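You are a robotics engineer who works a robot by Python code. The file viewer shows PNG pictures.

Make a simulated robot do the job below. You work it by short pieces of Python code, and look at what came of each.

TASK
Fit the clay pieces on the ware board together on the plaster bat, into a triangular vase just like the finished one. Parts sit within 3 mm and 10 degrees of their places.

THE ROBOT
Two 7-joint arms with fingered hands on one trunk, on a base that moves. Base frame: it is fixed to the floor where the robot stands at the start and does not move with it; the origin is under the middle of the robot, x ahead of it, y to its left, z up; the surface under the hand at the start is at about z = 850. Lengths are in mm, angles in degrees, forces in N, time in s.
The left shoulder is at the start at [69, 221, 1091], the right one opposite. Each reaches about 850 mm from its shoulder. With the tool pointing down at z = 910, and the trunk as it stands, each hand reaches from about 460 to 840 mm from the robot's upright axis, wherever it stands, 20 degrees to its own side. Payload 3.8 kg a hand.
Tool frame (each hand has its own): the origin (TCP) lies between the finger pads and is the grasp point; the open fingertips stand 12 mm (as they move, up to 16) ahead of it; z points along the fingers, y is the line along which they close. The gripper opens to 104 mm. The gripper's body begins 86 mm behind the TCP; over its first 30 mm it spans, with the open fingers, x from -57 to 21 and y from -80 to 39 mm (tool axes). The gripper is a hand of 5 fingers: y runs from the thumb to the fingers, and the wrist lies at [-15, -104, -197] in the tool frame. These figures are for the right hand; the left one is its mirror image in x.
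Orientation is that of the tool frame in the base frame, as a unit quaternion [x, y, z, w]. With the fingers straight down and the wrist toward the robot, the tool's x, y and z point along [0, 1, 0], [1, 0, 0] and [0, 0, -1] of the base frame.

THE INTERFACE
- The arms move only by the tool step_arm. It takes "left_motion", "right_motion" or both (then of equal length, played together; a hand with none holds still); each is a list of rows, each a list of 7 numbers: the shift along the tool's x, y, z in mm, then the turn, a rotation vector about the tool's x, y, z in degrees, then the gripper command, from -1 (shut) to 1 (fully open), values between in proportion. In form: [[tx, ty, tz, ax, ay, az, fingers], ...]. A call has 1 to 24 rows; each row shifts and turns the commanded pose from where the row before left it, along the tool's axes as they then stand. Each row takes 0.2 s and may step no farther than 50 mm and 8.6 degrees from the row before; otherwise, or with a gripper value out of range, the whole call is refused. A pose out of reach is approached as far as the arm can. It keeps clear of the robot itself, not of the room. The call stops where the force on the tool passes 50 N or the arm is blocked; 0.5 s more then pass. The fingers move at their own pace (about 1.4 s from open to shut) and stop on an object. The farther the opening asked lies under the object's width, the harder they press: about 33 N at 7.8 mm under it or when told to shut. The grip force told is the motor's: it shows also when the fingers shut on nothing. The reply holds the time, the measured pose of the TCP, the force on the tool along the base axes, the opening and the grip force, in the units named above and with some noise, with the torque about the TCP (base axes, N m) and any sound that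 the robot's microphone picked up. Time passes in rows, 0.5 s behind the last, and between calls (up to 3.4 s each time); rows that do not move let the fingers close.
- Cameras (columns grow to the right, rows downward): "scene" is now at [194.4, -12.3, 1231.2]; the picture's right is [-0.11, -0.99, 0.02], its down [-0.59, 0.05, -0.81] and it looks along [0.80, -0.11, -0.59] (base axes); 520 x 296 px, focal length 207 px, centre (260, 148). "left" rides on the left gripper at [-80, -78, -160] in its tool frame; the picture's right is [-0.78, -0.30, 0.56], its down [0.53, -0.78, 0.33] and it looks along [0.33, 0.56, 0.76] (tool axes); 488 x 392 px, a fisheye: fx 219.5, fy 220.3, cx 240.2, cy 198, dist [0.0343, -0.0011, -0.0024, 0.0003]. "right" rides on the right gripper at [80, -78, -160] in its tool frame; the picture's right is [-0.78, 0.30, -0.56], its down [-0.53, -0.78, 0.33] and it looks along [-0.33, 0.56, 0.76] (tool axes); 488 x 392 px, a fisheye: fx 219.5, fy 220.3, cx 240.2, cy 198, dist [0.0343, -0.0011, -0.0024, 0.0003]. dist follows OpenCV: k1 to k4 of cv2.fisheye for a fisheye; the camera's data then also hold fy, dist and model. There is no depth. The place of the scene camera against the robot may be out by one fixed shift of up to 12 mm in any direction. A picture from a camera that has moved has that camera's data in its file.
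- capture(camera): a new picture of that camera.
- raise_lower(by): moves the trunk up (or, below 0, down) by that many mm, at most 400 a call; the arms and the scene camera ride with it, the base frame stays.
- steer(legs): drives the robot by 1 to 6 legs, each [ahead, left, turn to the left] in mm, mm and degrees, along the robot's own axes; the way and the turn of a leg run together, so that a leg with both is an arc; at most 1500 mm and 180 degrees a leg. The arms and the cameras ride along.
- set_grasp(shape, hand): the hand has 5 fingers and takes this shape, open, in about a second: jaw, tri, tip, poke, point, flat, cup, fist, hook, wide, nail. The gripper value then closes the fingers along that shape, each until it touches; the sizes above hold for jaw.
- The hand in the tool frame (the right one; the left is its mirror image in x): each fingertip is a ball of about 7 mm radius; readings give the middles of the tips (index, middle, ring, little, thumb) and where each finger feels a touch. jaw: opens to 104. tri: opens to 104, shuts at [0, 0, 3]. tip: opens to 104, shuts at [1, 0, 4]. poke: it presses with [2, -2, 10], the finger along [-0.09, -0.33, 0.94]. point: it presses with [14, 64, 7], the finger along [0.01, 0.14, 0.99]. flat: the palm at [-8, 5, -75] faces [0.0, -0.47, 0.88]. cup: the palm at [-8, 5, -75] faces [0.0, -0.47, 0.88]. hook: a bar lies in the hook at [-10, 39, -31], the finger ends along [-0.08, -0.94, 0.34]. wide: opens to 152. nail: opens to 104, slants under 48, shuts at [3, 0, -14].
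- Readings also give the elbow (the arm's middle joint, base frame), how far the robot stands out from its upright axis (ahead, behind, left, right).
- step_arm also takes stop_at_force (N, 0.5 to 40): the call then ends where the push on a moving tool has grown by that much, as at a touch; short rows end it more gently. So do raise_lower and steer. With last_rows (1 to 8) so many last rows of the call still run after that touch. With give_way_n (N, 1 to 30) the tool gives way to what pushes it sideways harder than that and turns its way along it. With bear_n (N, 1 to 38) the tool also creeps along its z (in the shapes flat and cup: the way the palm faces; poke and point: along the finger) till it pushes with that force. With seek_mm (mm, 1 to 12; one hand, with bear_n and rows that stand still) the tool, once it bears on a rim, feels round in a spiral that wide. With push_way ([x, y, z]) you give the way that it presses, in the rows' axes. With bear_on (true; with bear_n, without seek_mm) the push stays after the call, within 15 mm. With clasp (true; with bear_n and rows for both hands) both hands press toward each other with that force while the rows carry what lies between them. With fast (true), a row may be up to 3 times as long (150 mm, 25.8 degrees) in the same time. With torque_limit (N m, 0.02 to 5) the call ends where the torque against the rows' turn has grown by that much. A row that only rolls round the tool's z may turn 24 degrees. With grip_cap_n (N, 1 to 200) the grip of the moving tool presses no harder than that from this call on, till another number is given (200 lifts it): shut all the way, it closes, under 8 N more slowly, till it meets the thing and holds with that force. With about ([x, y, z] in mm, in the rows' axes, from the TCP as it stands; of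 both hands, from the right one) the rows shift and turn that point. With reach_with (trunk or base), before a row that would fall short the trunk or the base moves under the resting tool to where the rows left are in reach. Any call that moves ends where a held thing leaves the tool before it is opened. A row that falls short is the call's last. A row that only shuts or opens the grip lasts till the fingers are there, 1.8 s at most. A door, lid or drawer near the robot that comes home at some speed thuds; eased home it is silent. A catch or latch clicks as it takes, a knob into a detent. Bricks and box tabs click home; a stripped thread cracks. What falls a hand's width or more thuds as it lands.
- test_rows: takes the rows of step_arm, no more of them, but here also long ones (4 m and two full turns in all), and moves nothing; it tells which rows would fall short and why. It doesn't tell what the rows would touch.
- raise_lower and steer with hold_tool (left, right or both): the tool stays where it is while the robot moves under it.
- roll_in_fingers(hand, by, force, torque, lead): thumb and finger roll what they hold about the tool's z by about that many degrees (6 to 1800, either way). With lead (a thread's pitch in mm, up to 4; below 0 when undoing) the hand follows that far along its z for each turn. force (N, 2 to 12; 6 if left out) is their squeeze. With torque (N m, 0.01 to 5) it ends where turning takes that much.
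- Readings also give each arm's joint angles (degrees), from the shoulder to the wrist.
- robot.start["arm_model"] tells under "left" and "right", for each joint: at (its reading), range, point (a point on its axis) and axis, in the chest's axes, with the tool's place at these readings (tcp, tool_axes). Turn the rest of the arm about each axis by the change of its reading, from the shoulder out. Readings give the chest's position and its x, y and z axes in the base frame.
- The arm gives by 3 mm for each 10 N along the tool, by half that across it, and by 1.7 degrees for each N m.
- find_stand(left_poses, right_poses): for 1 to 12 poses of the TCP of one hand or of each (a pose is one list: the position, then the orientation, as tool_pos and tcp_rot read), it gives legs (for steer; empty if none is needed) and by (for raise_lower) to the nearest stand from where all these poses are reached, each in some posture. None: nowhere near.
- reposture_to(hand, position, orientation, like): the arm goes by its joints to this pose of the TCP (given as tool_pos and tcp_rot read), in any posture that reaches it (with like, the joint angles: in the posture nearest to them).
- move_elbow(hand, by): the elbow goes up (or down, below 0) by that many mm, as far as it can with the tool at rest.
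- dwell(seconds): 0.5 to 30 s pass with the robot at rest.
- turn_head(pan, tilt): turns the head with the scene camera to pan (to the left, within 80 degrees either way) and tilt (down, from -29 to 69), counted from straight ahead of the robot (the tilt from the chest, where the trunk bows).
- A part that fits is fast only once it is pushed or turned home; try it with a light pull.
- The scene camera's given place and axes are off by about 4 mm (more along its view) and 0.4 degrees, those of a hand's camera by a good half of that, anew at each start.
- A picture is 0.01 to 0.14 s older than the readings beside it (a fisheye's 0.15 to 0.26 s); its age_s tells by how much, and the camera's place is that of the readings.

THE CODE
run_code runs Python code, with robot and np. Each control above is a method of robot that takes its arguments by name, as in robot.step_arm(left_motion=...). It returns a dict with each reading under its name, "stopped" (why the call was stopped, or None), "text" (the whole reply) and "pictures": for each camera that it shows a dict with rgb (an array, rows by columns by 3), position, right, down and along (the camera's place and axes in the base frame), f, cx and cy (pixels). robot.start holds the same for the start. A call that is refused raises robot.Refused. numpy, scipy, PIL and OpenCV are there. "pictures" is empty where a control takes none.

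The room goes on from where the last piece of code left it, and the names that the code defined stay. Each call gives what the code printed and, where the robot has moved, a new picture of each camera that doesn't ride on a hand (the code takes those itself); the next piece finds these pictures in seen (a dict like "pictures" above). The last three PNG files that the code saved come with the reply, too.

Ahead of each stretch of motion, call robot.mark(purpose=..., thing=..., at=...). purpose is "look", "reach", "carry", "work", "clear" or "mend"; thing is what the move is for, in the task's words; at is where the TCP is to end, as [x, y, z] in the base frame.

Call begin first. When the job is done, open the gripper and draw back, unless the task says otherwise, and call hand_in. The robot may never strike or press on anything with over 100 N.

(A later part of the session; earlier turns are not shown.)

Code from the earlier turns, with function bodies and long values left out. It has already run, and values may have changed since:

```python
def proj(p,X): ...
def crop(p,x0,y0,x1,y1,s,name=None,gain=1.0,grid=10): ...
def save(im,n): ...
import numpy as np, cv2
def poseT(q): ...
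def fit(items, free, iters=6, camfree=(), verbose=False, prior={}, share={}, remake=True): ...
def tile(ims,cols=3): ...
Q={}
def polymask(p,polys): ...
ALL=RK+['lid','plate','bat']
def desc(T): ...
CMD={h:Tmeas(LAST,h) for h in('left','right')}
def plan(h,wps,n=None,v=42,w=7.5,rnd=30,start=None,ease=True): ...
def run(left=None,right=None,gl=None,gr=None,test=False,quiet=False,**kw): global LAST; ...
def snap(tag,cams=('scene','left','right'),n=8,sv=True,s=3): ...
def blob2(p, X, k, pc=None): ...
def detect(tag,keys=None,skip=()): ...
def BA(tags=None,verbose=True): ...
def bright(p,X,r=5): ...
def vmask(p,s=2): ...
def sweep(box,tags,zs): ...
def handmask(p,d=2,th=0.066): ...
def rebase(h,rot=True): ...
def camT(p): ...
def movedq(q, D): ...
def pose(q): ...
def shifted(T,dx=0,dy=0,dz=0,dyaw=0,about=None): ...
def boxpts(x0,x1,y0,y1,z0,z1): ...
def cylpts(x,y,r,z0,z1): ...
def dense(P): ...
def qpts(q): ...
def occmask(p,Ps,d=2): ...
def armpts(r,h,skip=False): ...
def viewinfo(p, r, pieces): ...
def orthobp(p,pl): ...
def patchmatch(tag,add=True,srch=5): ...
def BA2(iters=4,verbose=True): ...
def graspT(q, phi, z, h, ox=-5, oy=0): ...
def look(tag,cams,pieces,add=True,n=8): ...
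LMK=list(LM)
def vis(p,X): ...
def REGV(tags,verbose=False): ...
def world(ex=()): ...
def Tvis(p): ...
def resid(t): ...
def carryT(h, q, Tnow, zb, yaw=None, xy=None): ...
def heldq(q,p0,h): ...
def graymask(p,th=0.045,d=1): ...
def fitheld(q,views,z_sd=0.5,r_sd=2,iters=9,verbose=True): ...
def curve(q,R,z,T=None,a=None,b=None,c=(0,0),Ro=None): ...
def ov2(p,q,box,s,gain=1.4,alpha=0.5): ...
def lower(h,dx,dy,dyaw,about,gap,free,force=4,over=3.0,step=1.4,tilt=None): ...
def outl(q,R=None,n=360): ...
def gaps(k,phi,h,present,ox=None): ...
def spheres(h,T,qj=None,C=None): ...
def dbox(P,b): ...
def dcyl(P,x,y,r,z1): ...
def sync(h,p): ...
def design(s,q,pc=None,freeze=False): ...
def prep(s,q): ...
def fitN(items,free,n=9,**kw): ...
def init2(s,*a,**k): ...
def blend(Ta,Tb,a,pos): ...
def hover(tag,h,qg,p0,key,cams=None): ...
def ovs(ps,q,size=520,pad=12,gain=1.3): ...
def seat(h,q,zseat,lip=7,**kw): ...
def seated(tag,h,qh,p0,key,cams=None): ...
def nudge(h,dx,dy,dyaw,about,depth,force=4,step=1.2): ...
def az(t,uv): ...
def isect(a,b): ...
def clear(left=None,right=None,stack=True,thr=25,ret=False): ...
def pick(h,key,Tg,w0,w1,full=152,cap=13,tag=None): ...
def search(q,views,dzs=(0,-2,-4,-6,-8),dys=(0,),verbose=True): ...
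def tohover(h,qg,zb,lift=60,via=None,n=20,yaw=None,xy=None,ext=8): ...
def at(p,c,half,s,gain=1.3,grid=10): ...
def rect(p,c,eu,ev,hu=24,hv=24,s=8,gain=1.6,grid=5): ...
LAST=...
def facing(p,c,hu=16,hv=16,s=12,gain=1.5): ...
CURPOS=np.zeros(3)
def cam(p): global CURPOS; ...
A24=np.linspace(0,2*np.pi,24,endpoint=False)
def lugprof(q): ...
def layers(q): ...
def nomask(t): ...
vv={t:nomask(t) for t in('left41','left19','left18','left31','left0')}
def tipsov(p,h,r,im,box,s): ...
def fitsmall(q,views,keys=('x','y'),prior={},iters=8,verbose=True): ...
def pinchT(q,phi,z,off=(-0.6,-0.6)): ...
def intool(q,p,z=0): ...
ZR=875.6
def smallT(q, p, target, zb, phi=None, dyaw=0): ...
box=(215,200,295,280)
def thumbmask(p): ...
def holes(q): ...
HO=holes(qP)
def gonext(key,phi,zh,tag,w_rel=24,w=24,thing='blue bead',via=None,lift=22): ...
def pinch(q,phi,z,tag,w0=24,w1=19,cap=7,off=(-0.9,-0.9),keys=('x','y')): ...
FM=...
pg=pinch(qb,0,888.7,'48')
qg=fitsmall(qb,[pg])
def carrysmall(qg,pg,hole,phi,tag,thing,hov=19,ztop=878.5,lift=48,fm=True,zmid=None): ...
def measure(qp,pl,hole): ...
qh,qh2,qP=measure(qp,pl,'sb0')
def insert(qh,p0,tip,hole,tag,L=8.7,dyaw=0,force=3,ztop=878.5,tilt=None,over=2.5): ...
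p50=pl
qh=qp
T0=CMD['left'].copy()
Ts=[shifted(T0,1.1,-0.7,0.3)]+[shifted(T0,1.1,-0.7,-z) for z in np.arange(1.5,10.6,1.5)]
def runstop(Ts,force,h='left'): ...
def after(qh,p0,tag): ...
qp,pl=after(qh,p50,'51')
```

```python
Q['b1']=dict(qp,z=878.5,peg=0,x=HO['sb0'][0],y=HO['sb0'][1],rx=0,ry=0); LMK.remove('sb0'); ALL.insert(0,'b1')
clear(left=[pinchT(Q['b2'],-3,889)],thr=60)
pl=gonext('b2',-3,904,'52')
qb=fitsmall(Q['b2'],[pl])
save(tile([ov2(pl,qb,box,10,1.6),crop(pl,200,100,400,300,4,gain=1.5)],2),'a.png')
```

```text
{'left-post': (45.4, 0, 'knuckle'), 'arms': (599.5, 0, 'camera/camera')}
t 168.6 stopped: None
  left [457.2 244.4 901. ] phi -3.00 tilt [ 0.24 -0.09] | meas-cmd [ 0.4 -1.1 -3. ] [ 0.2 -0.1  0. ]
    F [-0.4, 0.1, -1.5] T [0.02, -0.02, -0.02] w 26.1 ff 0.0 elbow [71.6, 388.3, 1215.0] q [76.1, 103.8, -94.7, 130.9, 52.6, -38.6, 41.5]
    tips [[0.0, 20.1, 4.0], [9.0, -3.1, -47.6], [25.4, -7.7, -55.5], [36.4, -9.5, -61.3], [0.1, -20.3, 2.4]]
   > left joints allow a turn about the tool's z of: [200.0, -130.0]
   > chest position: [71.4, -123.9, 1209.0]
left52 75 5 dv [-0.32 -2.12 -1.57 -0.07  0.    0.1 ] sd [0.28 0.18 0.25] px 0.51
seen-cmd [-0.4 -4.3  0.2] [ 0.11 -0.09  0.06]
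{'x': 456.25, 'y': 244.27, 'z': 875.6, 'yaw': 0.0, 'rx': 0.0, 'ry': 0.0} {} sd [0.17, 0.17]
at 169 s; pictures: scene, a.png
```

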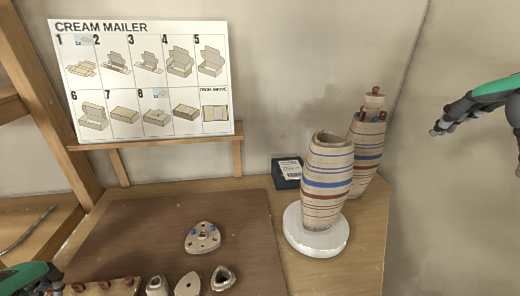

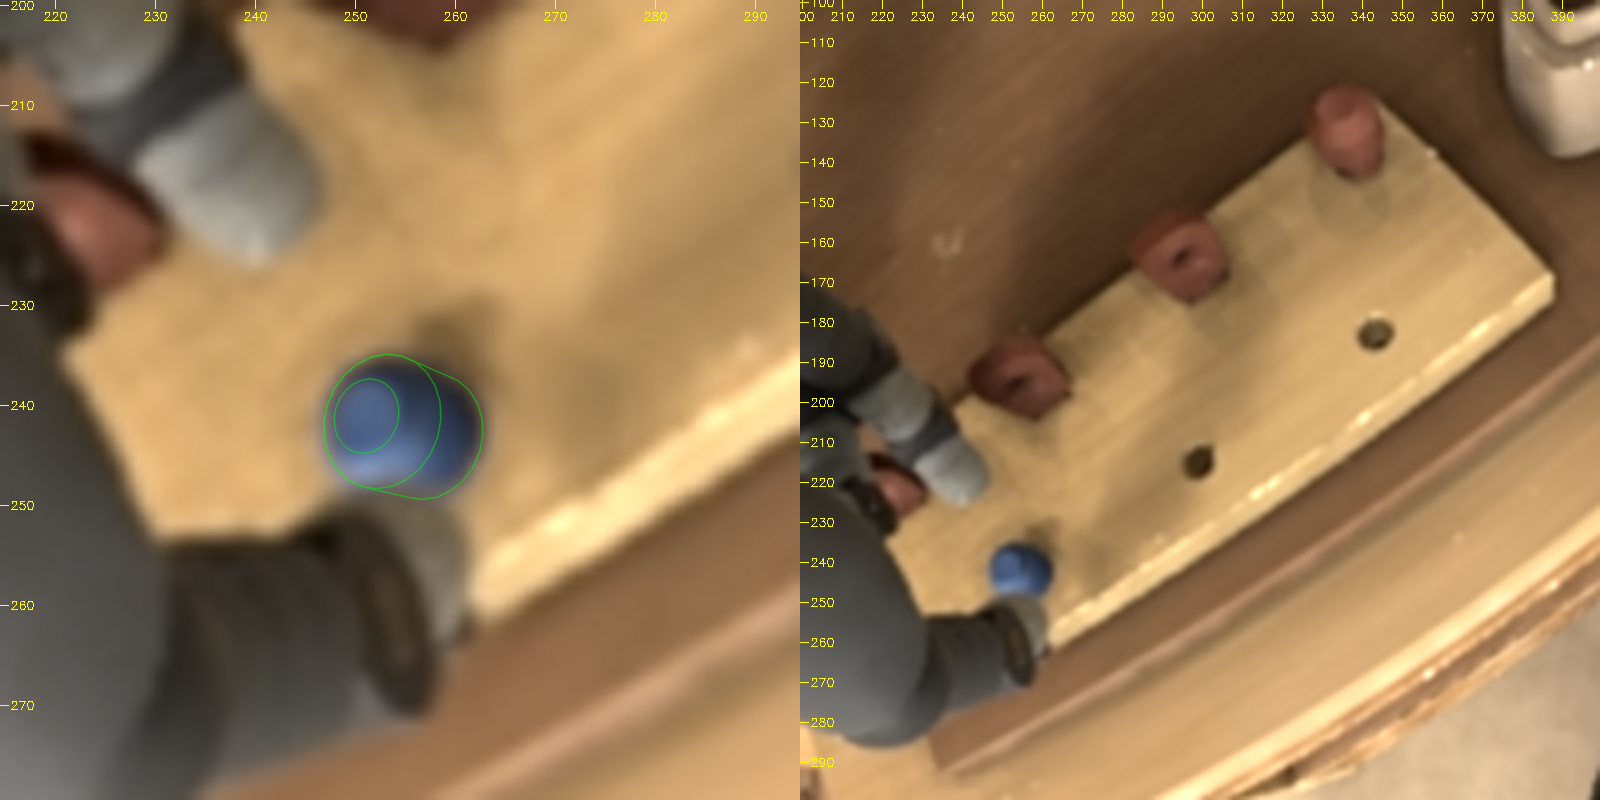

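```python
CMD['left'][1,3]-=0.5
pg=pinch(qb,-3,888.9,'53'); pg['mask']|=polymask(pg,FM)
qg=fitsmall(qb,[pg]); print(intool(qg,pg,8))
save(ov2(pg,qg,box,10,1.8),'a.png')
```

```text
t 170.7 stopped: None
  left [457.2 248.6 887.2] phi -2.92 tilt [ 0.16 -0.  ] | meas-cmd [ 0.   3.5 -1.7] [ 0.2 -0.   0.1]
    F [-0.1, -0.4, 0.5] T [0.0, 0.02, 0.0] w 15.3 ff 7.3 elbow [77.0, 388.4, 1213.5] q [75.0, 102.8, -96.2, 129.2, 50.2, -36.6, 43.0]
    tips [[-1.3, 11.1, 3.0], [8.6, -3.8, -55.6], [25.1, -5.0, -63.3], [36.1, -7.2, -68.9], [-0.2, -11.6, 1.6]]
   > left_touch: [[-1.6, 5.5, 3.1], -, -, -, [-2.4, -5.8, 2.0]]
   > left joints allow a turn about the tool's z of: [10.0, -130.0]
   > chest position: [71.0, -124.0, 1209.0]
left53 66 5 dv [-0.52 -0.01 -1.03 -0.03 -0.04  0.07] sd [0.29 0.19 0.25] px 0.56
seen-cmd [-0.8  2.  -0.3] [ 0.17 -0.06  0.18]
{'x': 457.5, 'y': 244.11, 'z': 875.6, 'yaw': 0.0, 'rx': 0.0, 'ry': 0.0} {} sd [0.3, 0.23]
[-2.98  1.22  4.96]
at 171 s; pictures: scene, a.png
```

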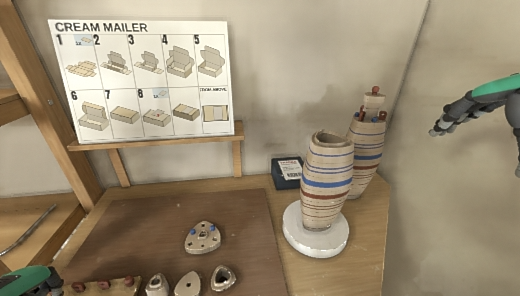

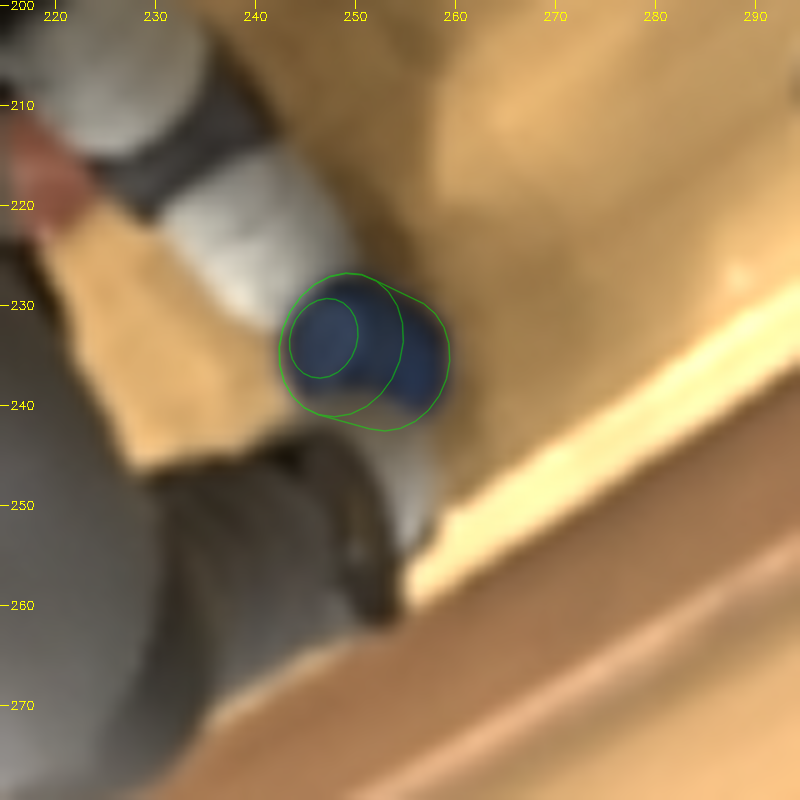

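```python
qp,pl=carrysmall(qg,pg,HO['sb1'],-62,'54','blue bead')
qh,qh2,qP=measure(qp,pl,'sb1')
```

```text
t 174.4 stopped: None
  left [573.5 -23.  908.5] phi -61.98 tilt [-0.06  0.22] | meas-cmd [-0.9  0.4 -2. ] [-0.1  0.2  0. ]
    F [-0.3, 0.0, -0.3] T [0.02, 0.0, 0.05] w 15.8 ff 7.6 elbow [308.8, 304.6, 1154.3] q [79.1, 51.4, -87.2, 100.9, 88.7, -46.9, -16.3]
    tips [[-1.3, 11.1, 3.0], [7.8, -2.0, -59.1], [25.3, -4.1, -65.6], [37.7, -5.0, -71.4], [-0.1, -11.2, 2.5]]
   > left_touch: [[-3.1, 6.1, 3.0], -, -, -, [-1.1, -5.8, 2.7]]
   > left joints allow a turn about the tool's z of: [150.0, -180.0]
   > chest position: [70.3, -124.5, 1210.0]
left54 152 2 dv [-2.03 -0.58 -0.86  0.08  0.06  0.15] sd [0.12 0.11 0.06] px 0.29
seen-cmd [-1.1  0.1 -0.7] [0.03 0.4  0.  ]
pred {'x': 571.2, 'y': -25.78, 'z': 896.85, 'yaw': -59.17, 'rx': -0.01, 'ry': 0.58}
{'x': 570.44, 'y': -26.43, 'z': 896.85, 'yaw': -59.17, 'rx': -0.01, 'ry': 0.58} {} sd [0.12, 0.17]
{'x': 570.39, 'y': -26.18, 'z': 896.85, 'yaw': -59.17, 'rx': 1.58, 'ry': 0.76} {} sd [0.2, 0.2, 1.16, 0.97]
{'x': 601.73, 'y': -22.46, 'z': 862.21, 'yaw': 5.91, 'rx': 0.0, 'ry': 0.0} {} sd [0.06, 0.06, 0.11]
hole [571.4 -25.6 878.5] in hand [-3.98  1.43 12.96]
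at 174 s; pictures: scene, a.png
```

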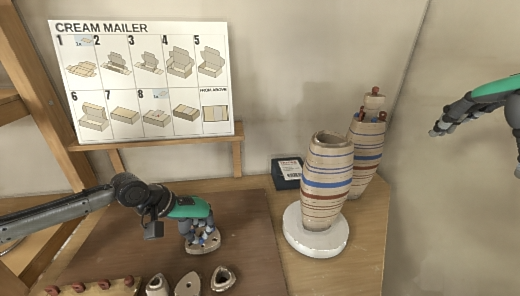

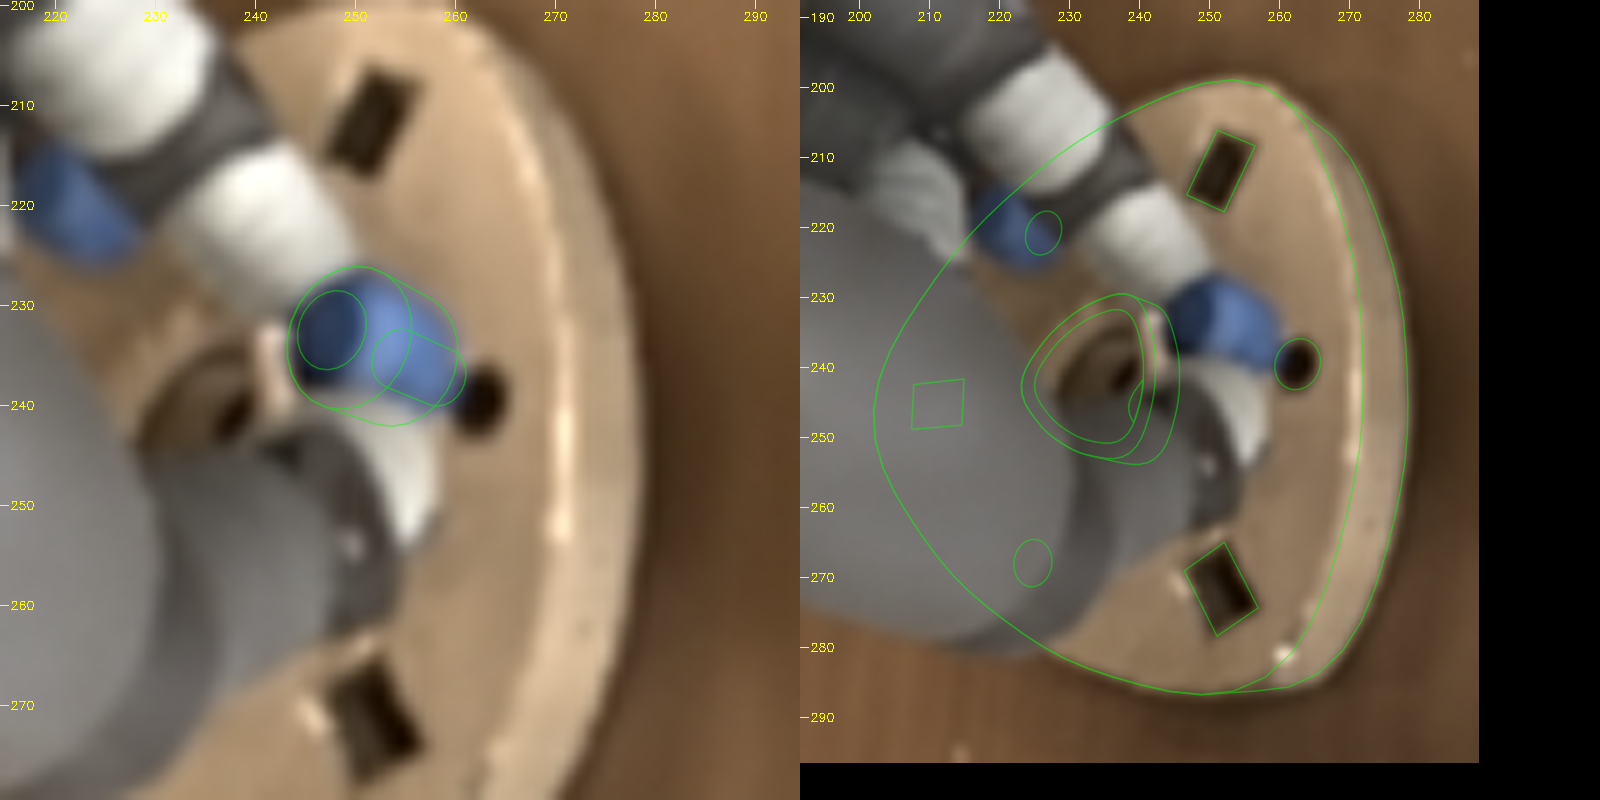

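```python
Q['plate'].update(x=qP['x']+0.2,y=qP['y'],yaw=qP['yaw']+0.1)
for k in ('sl0','sl1','sl2','sb1'):
    if k in LMK: LMK.remove(k)
qp,pl=insert(qh,pl,(570.7,-26.0),holes(qP)['sb1'],'55',force=3.5)
```

```text
t 176.6 stopped: stopped in row 8 (left hand): the force on the tool changed by as much as was asked; the commanded pose now lies on the row's line, as far along as the tool got
  left [572.7 -23.1 898.4] phi -61.87 tilt [-0.03  0.11] | meas-cmd [-1.7 -0.2 10.1] [-0.   0.1  0.1]
    F [0.8, -0.2, 1.6] T [-0.03, -0.02, 0.03] w 16.0 ff 7.3 elbow [307.2, 305.5, 1148.5] q [78.0, 51.5, -87.3, 100.6, 88.1, -45.8, -16.9]
    tips [[-1.3, 11.1, 3.0], [7.8, -2.0, -59.1], [25.3, -4.1, -65.6], [37.7, -5.0, -71.4], [-0.9, -10.8, 2.0]]
   > left_touch: [[-2.7, 7.5, 3.1], -, -, -, [-2.4, -4.4, 1.9]]
   > left joints allow a turn about the tool's z of: [150.0, -180.0]
   > chest position: [70.3, -124.5, 1210.0]
   > stopped in row 8 (left hand): the force on the tool changed by as much as was asked; the commanded pose now lies on the row's line, as far along as the tool got
stop in row 8 commanded down 15.7
went down (reading) 10.1 of 18.351897357524308
left55 160 1 dv [-1.03 -0.19  0.96  0.    0.06  0.11] sd [0.11 0.1  0.06] px 0.33
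seen-cmd [-0.5  2.   1.2] [-0.08  0.18  0.07]
{'x': 570.96, 'y': -24.09, 'z': 886.95, 'yaw': -59.11, 'rx': -0.12, 'ry': 0.36}
at 177 s; pictures: scene, a.png
```

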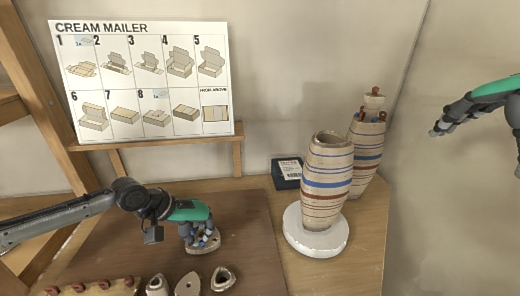

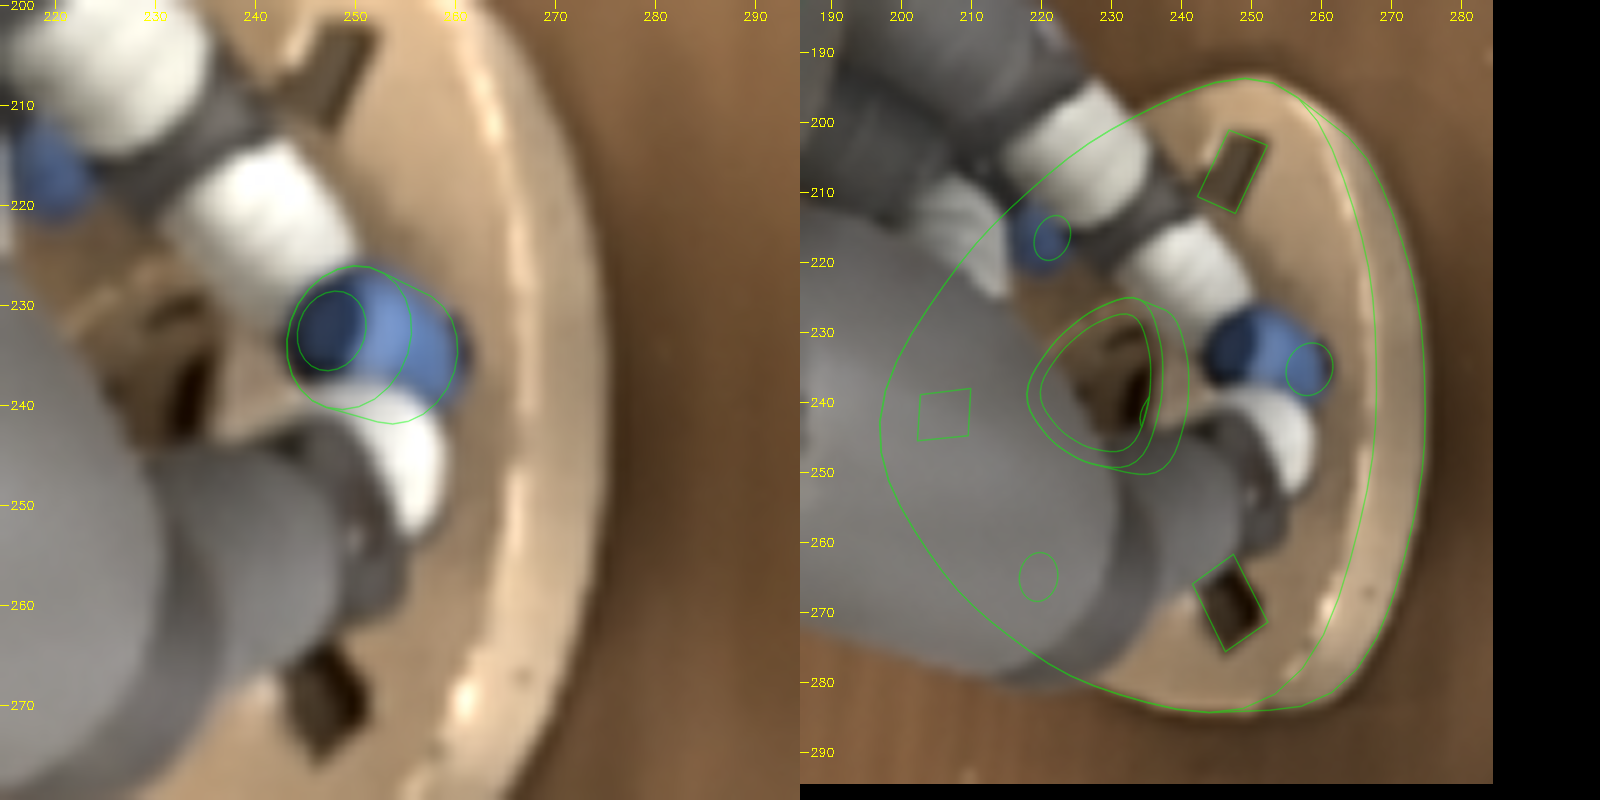

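```python
p55=pl; FM2=[[(244,241),(248,238),(253,238),(257,241),(260,246),(259,258),(243,258)],[(230,221),(243,213),(251,222),(250,226),(245,228),(241,233)]]
pl['mask']=handmask(pl,1)|polymask(pl,FM2)
qP=fitsmall(Q['plate'],[(pl,[qp,Q['b1']])],keys=('x','y','yaw')); ho=holes(qP)['sb1']; print(ho)
q2=fitsmall(dict(qp,peg=1),[pl],keys=('x','y','rx','ry'),prior={'rx':(0,8),'ry':(0,8)})
tip=(poseT(q2)@[0,0,-8.7,1])[:3]; print('tip',tip)
im=ov2(pl,q2,(238,218,274,254),22,1.5); pc=cam(pl)
cv2.polylines(im,[np.round((proj(pc,ho+np.c_[3.7*np.cos(A24),3.7*np.sin(A24),0*A24])-[238,218]+.5)*22).astype(np.int32)],True,(255,255,0),1,cv2.LINE_AA)
save(tile([im,crop(pl,238,218,274,254,22,gain=1.6)],2),'a.png')
```

```text
{'x': 601.76, 'y': -22.58, 'z': 862.21, 'yaw': 5.17, 'rx': 0.0, 'ry': 0.0} {} sd [0.07, 0.09, 0.14]
[571.3822165  -25.33280259 878.53061829]
{'x': 571.24, 'y': -23.76, 'z': 886.95, 'yaw': -59.11, 'rx': 3.91, 'ry': -0.37} {} sd [0.27, 0.3, 1.66, 1.33]
tip [571.29294149 -23.16355999 878.26645801]
at 177 s; pictures: a.png
```

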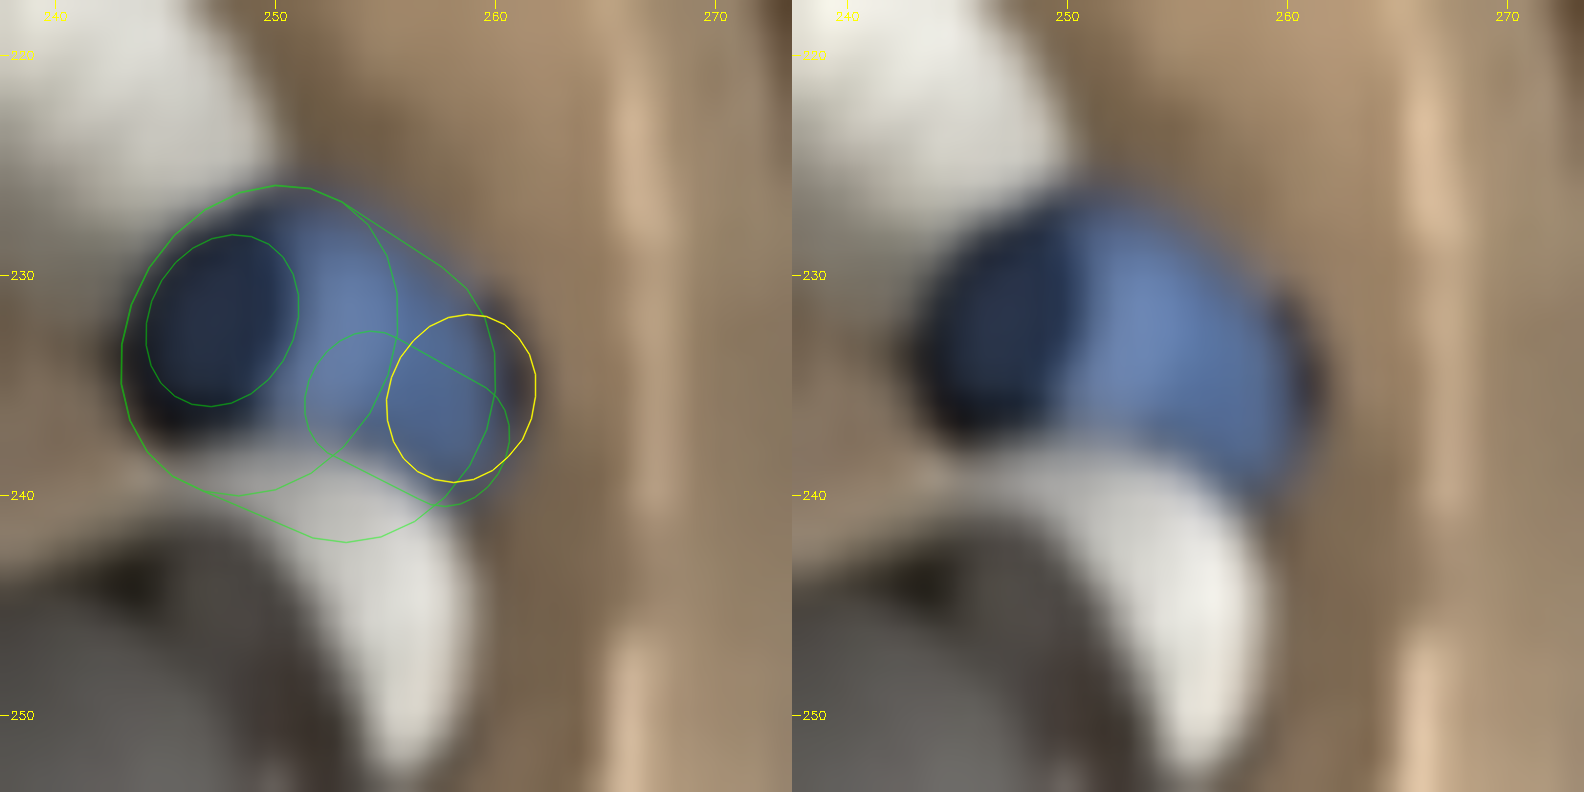

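```python
qh=q2
T0=CMD['left'].copy(); Ts=[shifted(T0,0.1,-1.0,1.2),shifted(T0,0.3,-2.3,1.0)]+[shifted(T0,0.3,-2.3,-z) for z in np.arange(0.5,11.6,1.5)]
r=runstop(Ts,3.5)
qp,pl=after(qh,p55,'56')
```

```text
t 179.2 stopped: stopped in row 10 (left hand): the force on the tool changed by as much as was asked; the commanded pose now lies on the row's line, as far along as the tool got
  left [574.5 -22.  889.7] phi -61.87 tilt [-0.17  0.19] | meas-cmd [0.2 1.8 1.2] [-0.2  0.2  0.1]
    F [-0.9, 0.6, 0.8] T [-0.03, -0.04, -0.01] w 16.4 ff 7.2 elbow [309.7, 303.4, 1144.7] q [77.0, 50.9, -87.4, 99.8, 87.6, -45.2, -17.2]
    tips [[-1.3, 11.1, 3.0], [7.8, -2.0, -59.1], [25.3, -4.1, -65.6], [37.7, -5.0, -71.4], [-0.9, -10.8, 2.0]]
   > left_touch: [[-2.6, 6.9, 2.6], -, -, -, [-2.9, -5.5, 2.9]]
   > left joints allow a turn about the tool's z of: [150.0, -180.0]
   > chest position: [70.4, -124.5, 1210.0]
   > stopped in row 10 (left hand): the force on the tool changed by as much as was asked; the commanded pose now lies on the row's line, as far along as the tool got
down 8.7
left56 154 1 dv [-1.61  0.46 -0.04 -0.04  0.01  0.12] sd [0.1  0.1  0.06] px 0.36
seen-cmd [ 0.   1.7 -0. ] [-0.08  0.18  0.09]
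{'x': 571.73, 'y': -24.93, 'z': 878.31, 'yaw': -59.09, 'rx': 3.9, 'ry': -0.37}
at 179 s; pictures: scene, a.png
```

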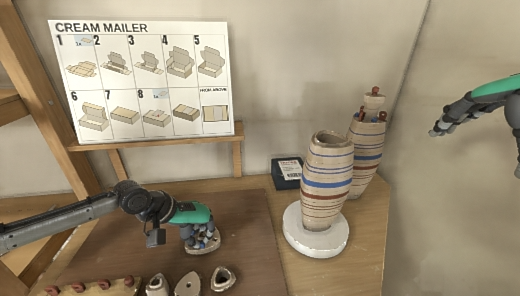

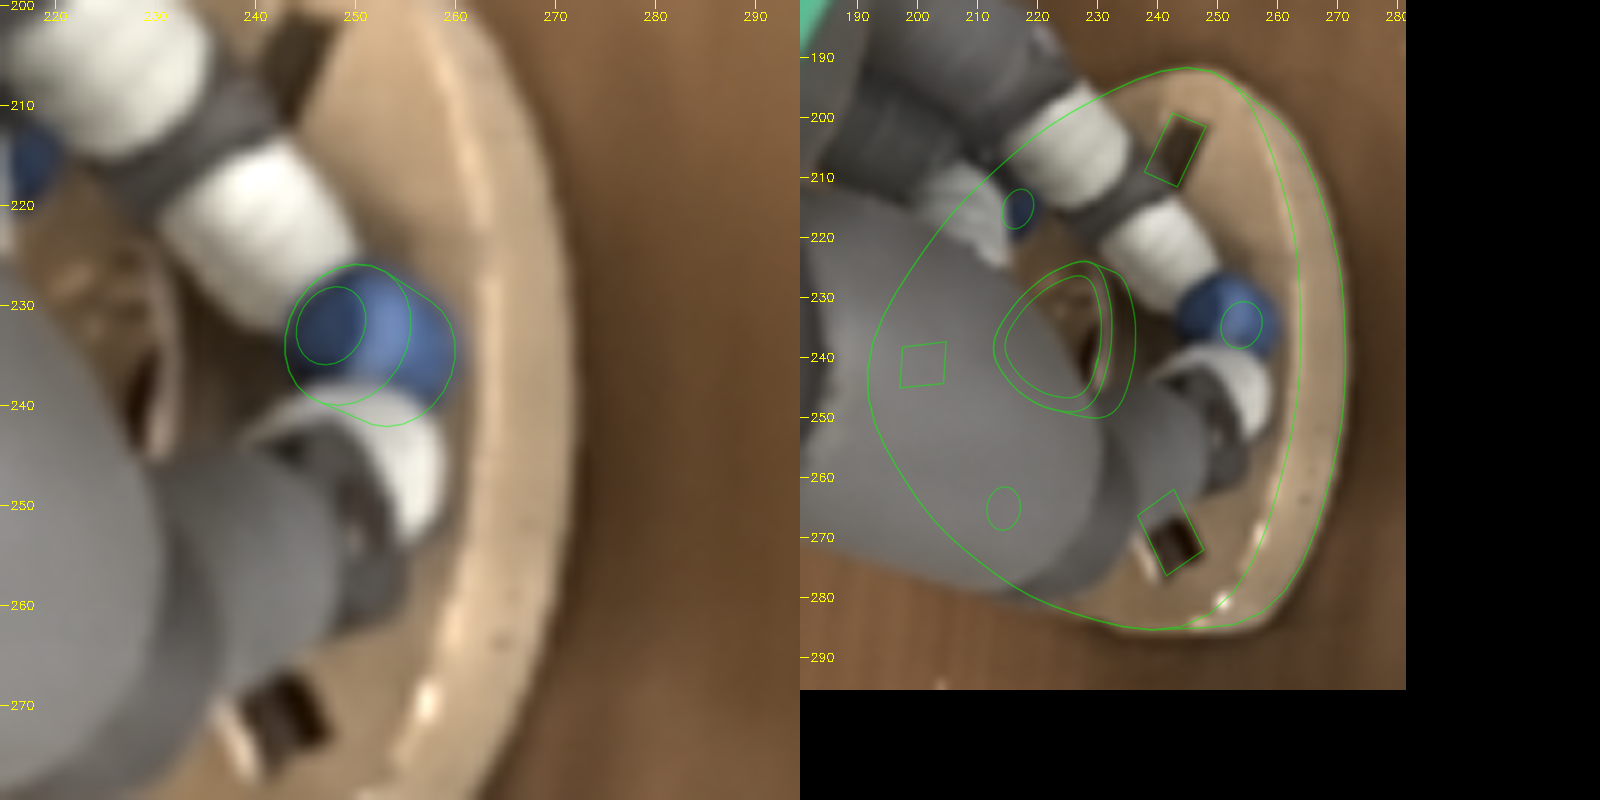

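```python
qP=fitsmall(Q['plate'],[(pl,[qp,Q['b1']])],keys=('x','y','yaw')); Q['plate'].update(x=qP['x'],y=qP['y'],yaw=qP['yaw']); HO=holes(Q['plate'])
Q['b2']=dict(qp,z=878.5,peg=0,x=HO['sb1'][0],y=HO['sb1'][1],rx=0,ry=0); ALL.insert(0,'b2')
LG=dict(kind='lug',z=ZR,yaw=90,wb=8.5,wt=10.5,H=26,rc=6,t=8,zh=16.5,rh=3.8,tx=4.6,ty=3,L=9,peg=0)
ls=[dict(LG,x=498.3,y=y) for y in(170.5,220.3,270)]
for t in('left42','left47','left52','left48','left53'): vv[t]=nomask(t)
items=[(ls[0],[(vv[t],) for t in('left41','left47','left52','left48','left53','left19','left18','left31')]),(ls[1],[(vv[t],) for t in('left52','left53','left19','left18','left31')]),(ls[2],[(vv[t],) for t in('left31','left0','left41')])]
shp=['wb','wt','H','t','zh','rh','rc']
sd,O=fit(items,[['x','y','yaw']+shp]*3,iters=12,share={k:k for k in shp},prior={'rc':(6,2),'yaw':(90,5)})
print(sd); 
for b in ls: print({k:round(float(b[k]),2) for k in['x','y','yaw']+shp})
save(tile(sum([ovs([v[0] for v in vs],q,350,6,1.6) for q,vs in items],[]),4),'a.png')
KN=dict(kind='knob',x=498.8,y=120,z=ZR,yaw=0,r0=6.7,r1=5.2,h1=4.5,r2=9,h2=8.5,r3=9,h3=17.5,rt=5,H=22,rp=3.2,L=9,peg=0)
vk=[vv[t] for t in('left41','left47','left52','left48','left53','left31','left0')]
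qk=fitsmall(KN,vk,keys=('x','y','H','r3','h3','rt','r2','h2','r0'),prior={'r2':(9,0.5),'h2':(8.5,1),'r0':(6.7,0.5)},iters=9)
save(tile(ovs(vk,qk,350,6,1.6),4),'b.png')
```

```text
{'x': 601.57, 'y': -22.2, 'z': 862.21, 'yaw': 5.32, 'rx': 0.0, 'ry': 0.0} {} sd [0.08, 0.1, 0.17]
{(0, 'x'): 0.07, (0, 'y'): 0.07, (0, 'yaw'): 0.49, 'wb': 0.07, 'wt': 0.07, 'H': 0.15, 't': 0.1, 'zh': 0.19, 'rh': 0.17, 'rc': 0.2, (1, 'x'): 0.07, (1, 'y'): 0.09, (1, 'yaw'): 0.52, (2, 'x'): 0.15, (2, 'y'): 0.3, (2, 'yaw'): 1.12}
{'x': 497.67, 'y': 169.91, 'yaw': 93.73, 'wb': 6.63, 'wt': 9.62, 'H': 26.43, 't': 7.21, 'zh': 18.95, 'rh': 6.54, 'rc': 7.31}
{'x': 497.32, 'y': 219.63, 'yaw': 94.77, 'wb': 6.63, 'wt': 9.62, 'H': 26.43, 't': 7.21, 'zh': 18.95, 'rh': 6.54, 'rc': 7.31}
{'x': 495.92, 'y': 269.61, 'yaw': 91.53, 'wb': 6.63, 'wt': 9.62, 'H': 26.43, 't': 7.21, 'zh': 18.95, 'rh': 6.54, 'rc': 7.31}
{'x': 497.11, 'y': 120.11, 'z': 875.6, 'yaw': 0.0, 'rx': 0.0, 'ry': 0.0} {'H': 22.36, 'r3': 8.61, 'h3': 17.17, 'rt': 5.06, 'r2': 8.84, 'h2': 8.5, 'r0': 7.08} sd [0.09, 0.06, 0.17, 0.11, 0.22, 0.09, 0.09, 0.25, 0.1]
at 179 s; pictures: a.png, b.png
```

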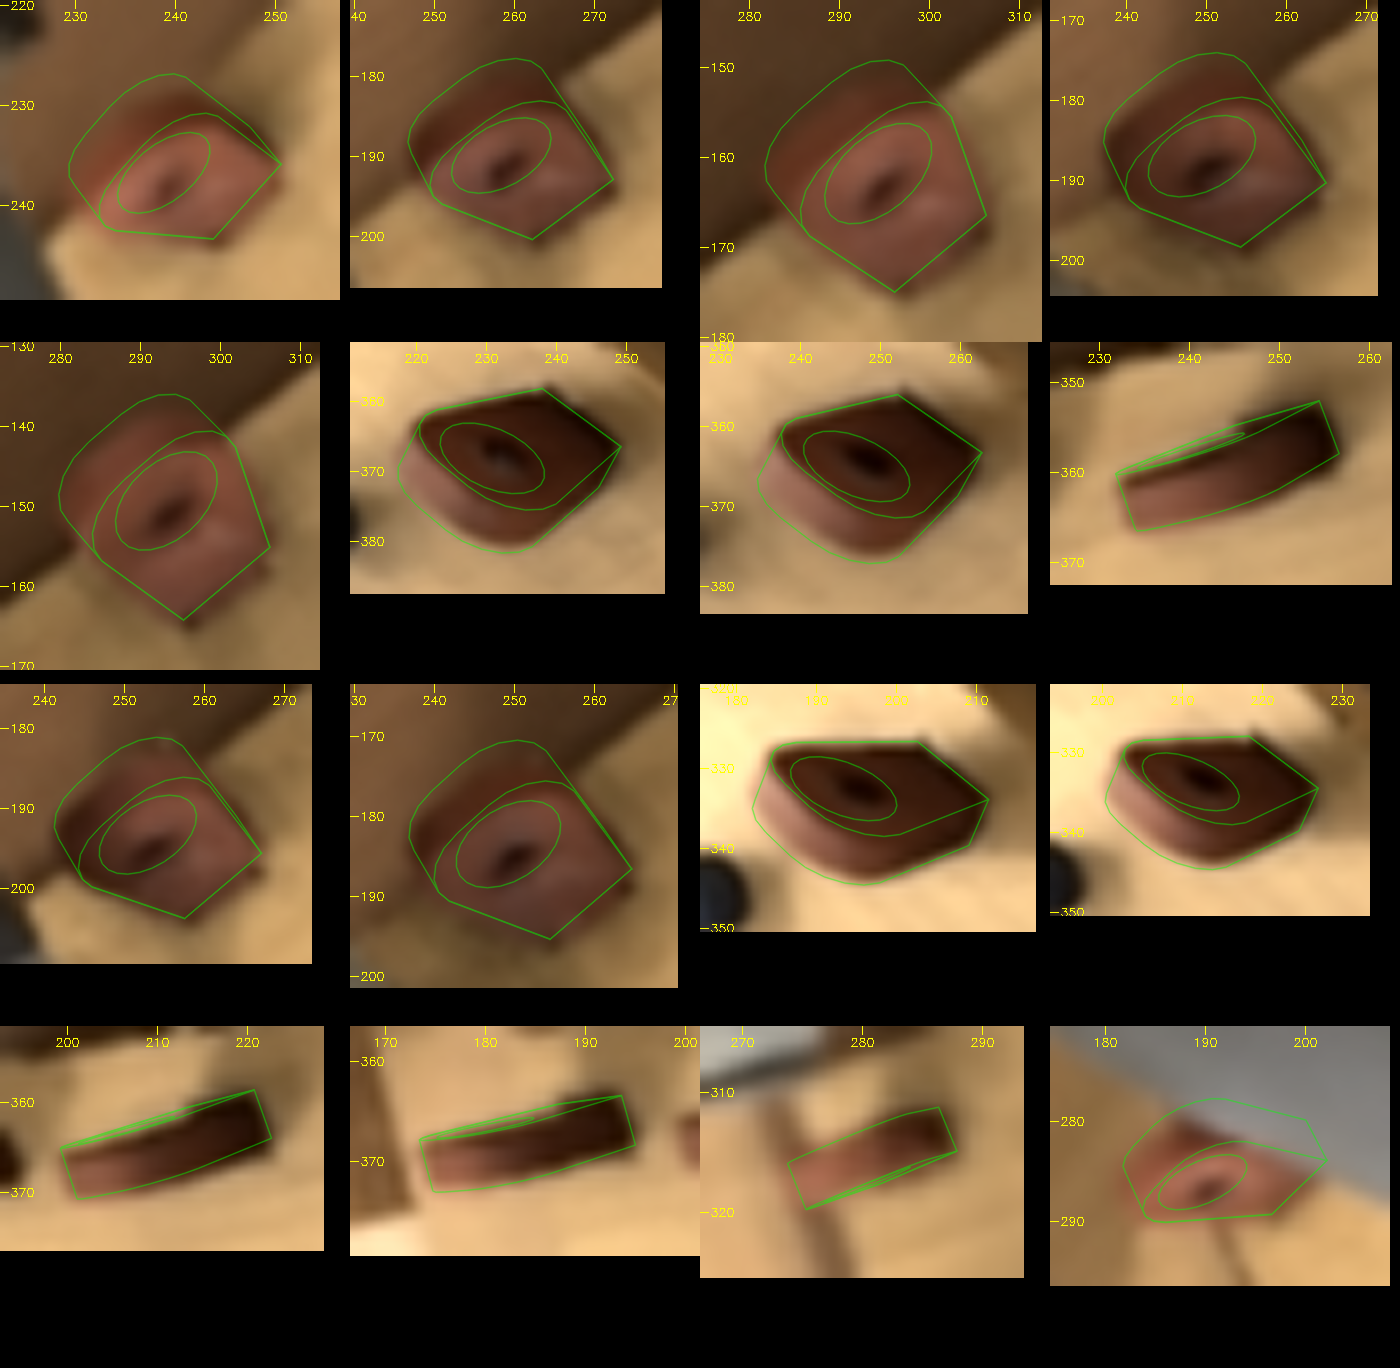

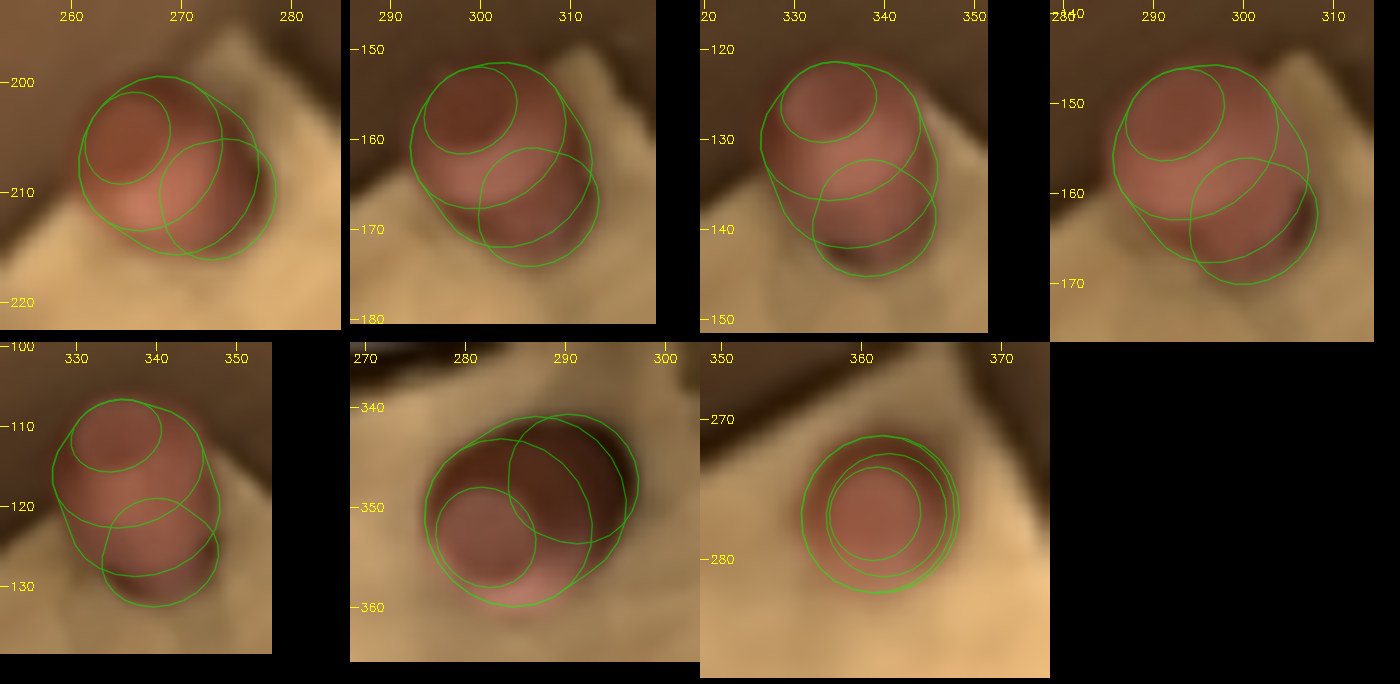

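```python
if '_layers2' not in globals(): _layers2=layers
def layers(q):
    if q['kind']!='lug': return _layers2(q)
    T=poseT(q); W=lambda P: np.asarray(P,float)@T[:3,:3].T+T[:3,3]; Ls=[]; L=q.get('L',0)*q.get('peg',0)
    pr=lugprof(q); pr[0,1]=pr[-1,1]=q['hf']*0.5; sg=np.sign((CURPOS-T[:3,3])@T[:3,1]) or 1; t=q['t']/2
    F=lambda pr,y: W(np.c_[pr[:,0],np.full(len(pr),y),pr[:,1]])
    B=lambda a,b,z0,z1: W([[sx*a,sy*b,z] for sx in(1,-1) for sy in(1,-1) for z in(z0,z1)])
    if L>0: Ls.append(([B(q['tx'],q['ty'],-L,0)],0))
    ho=np.c_[q['rh']*np.cos(A24),q['zh']+q['rh']*np.sin(A24)]
    return Ls+[([B(q['fx'],q['fy'],0,q['hf'])],0),([np.vstack([F(pr,t),F(pr,-t)])],1),([F(pr,sg*t)],1),([F(ho,sg*t)],0)]
LG=dict(kind='lug',z=ZR,yaw=90.5,wb=7.3,wt=9.7,H=26.4,rc=7,t=6,zh=17.3,rh=3.2,tx=4.6,ty=3,L=8.7,peg=0,fx=7,fy=4.3,hf=4)
ls=[dict(LG,x=x,y=y) for x,y in((497.4,170),(497.1,219.8),(496.6,269.7))]
items=[(ls[0],[(vv[t],) for t in('left41','left47','left52','left48','left53','left19','left18','left31')]),(ls[1],[(vv[t],) for t in('left52','left53','left19','left18','left31')]),(ls[2],[(vv[t],) for t in('left31','left0')])]
shp=['wb','wt','H','t','zh','rh','rc','fx','fy','hf']
sd,O=fit(items,[['x','y','yaw']+shp]*3,iters=12,share={k:k for k in shp},prior={'rc':(6,2),'yaw':(90.5,3),'rh':(3.3,0.3),'hf':(4,1.5)})
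print(sd); 
for b in ls: print({k:round(float(b[k]),2) for k in['x','y','yaw']+shp})
save(tile(sum([ovs([v[0] for v in vs],q,350,6,1.6) for q,vs in items],[]),4),'a.png')
```

```text
{(0, 'x'): 0.04, (0, 'y'): 0.05, (0, 'yaw'): 0.33, 'wb': 0.07, 'wt': 0.05, 'H': 0.12, 't': 0.1, 'zh': 0.11, 'rh': 0.09, 'rc': 0.17, 'fx': 0.07, 'fy': 0.06, 'hf': 0.16, (1, 'x'): 0.05, (1, 'y'): 0.06, (1, 'yaw'): 0.35, (2, 'x'): 0.11, (2, 'y'): 0.24, (2, 'yaw'): 0.66}
{'x': 497.07, 'y': 170.47, 'yaw': 91.67, 'wb': 7.81, 'wt': 9.94, 'H': 25.3, 't': 5.67, 'zh': 15.31, 'rh': 3.26, 'rc': 6.81, 'fx': 6.64, 'fy': 4.98, 'hf': 1.05}
{'x': 496.67, 'y': 220.28, 'yaw': 92.69, 'wb': 7.81, 'wt': 9.94, 'H': 25.3, 't': 5.67, 'zh': 15.31, 'rh': 3.26, 'rc': 6.81, 'fx': 6.64, 'fy': 4.98, 'hf': 1.05}
{'x': 495.69, 'y': 269.18, 'yaw': 90.98, 'wb': 7.81, 'wt': 9.94, 'H': 25.3, 't': 5.67, 'zh': 15.31, 'rh': 3.26, 'rc': 6.81, 'fx': 6.64, 'fy': 4.98, 'hf': 1.05}
at 179 s; pictures: a.png
```

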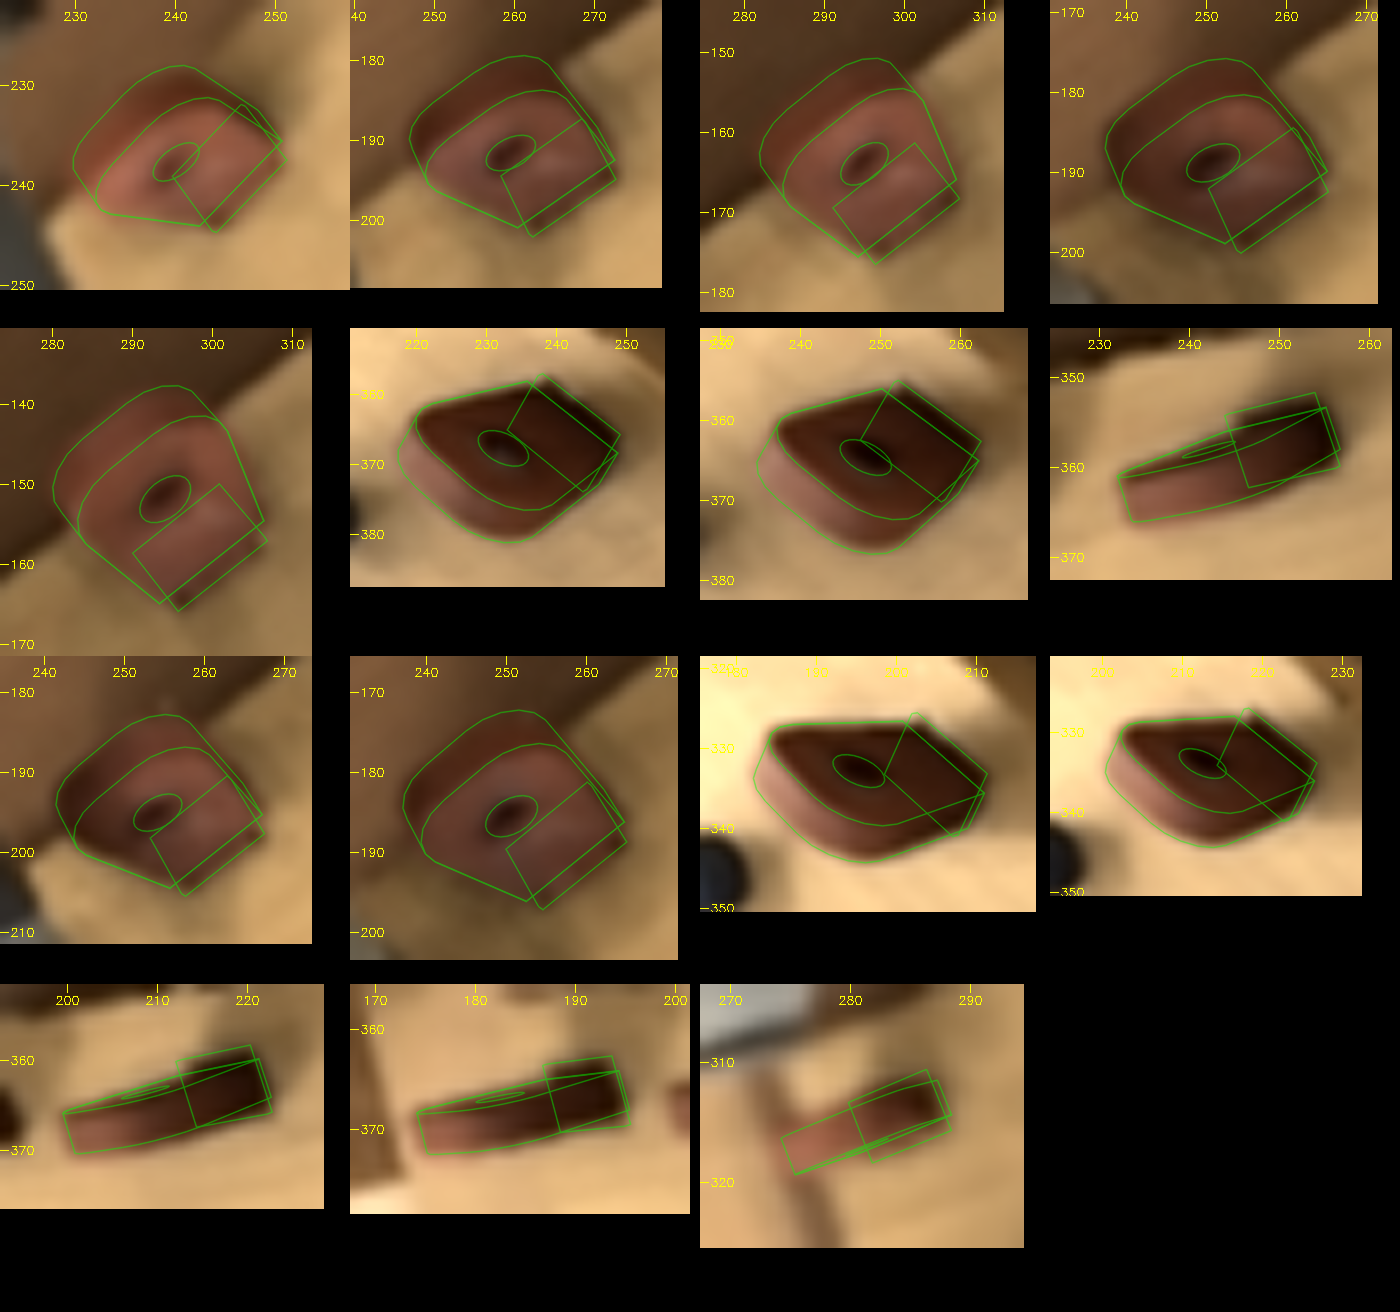

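```python
LG.update({k:float(ls[0][k]) for k in shp})
for i in range(3): Q['l%d'%i]=dict(LG,x=float(ls[i]['x']),y=float(ls[i]['y']),yaw=91.5)
Q['knob']=qk
clear(left=[pinchT(Q['l2'],1,894),pinchT(Q['l2'],1,935)],thr=60)
pl=gonext('l0',1.0,913,'57',w_rel=24,w=19,thing='red lug',via=[503,148,938])
ql=fitsmall(Q['l0'],[pl],keys=('x','y','yaw'),prior={'yaw':(91.5,2),'x':(Q['l0']['x'],0.7),'y':(Q['l0']['y'],0.7)})
box=(215,200,295,280)
save(tile([ov2(pl,ql,box,10,1.6),crop(pl,250,30,450,230,4,gain=1.5)],2),'a.png')
```

```text
{'left-post': (19.9, 0, 'knuckle'), 'left-frame': (47.9, 1, 'flange'), 'arms': (597.1, 1, 'camera/camera')}
t 182.8 stopped: None
  left [498.6 171.6 910.6] phi 1.13 tilt [-0.24  0.08] | meas-cmd [ 0.9  0.5 -2.4] [-0.2  0.1  0.1]
    F [-0.5, -0.4, -0.3] T [-0.05, -0.02, -0.03] w 18.5 ff 0.0 elbow [147.0, 388.1, 1195.9] q [71.3, 88.1, -85.6, 131.1, 44.4, -53.2, 60.0]
    tips [[0.0, 16.8, 3.5], [9.4, -3.6, -47.0], [25.1, -6.9, -55.1], [35.9, -7.9, -61.8], [-0.9, -16.2, 2.7]]
   > left joints allow a turn about the tool's z of: [210.0, -120.0]
   > chest position: [70.4, -124.4, 1210.0]
left57 127 1 dv [-0.26 -1.72 -2.86  0.31  0.    0.33] sd [0.2  0.12 0.18] px 0.36
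seen-cmd [-0.3 -2.2  2.3] [-0.22 -0.01 -0.21]
{'x': 496.35, 'y': 170.5, 'z': 875.6, 'yaw': 92.34, 'rx': 0.0, 'ry': 0.0} {} sd [0.16, 0.22, 1.09]
at 183 s; pictures: scene, a.png
```

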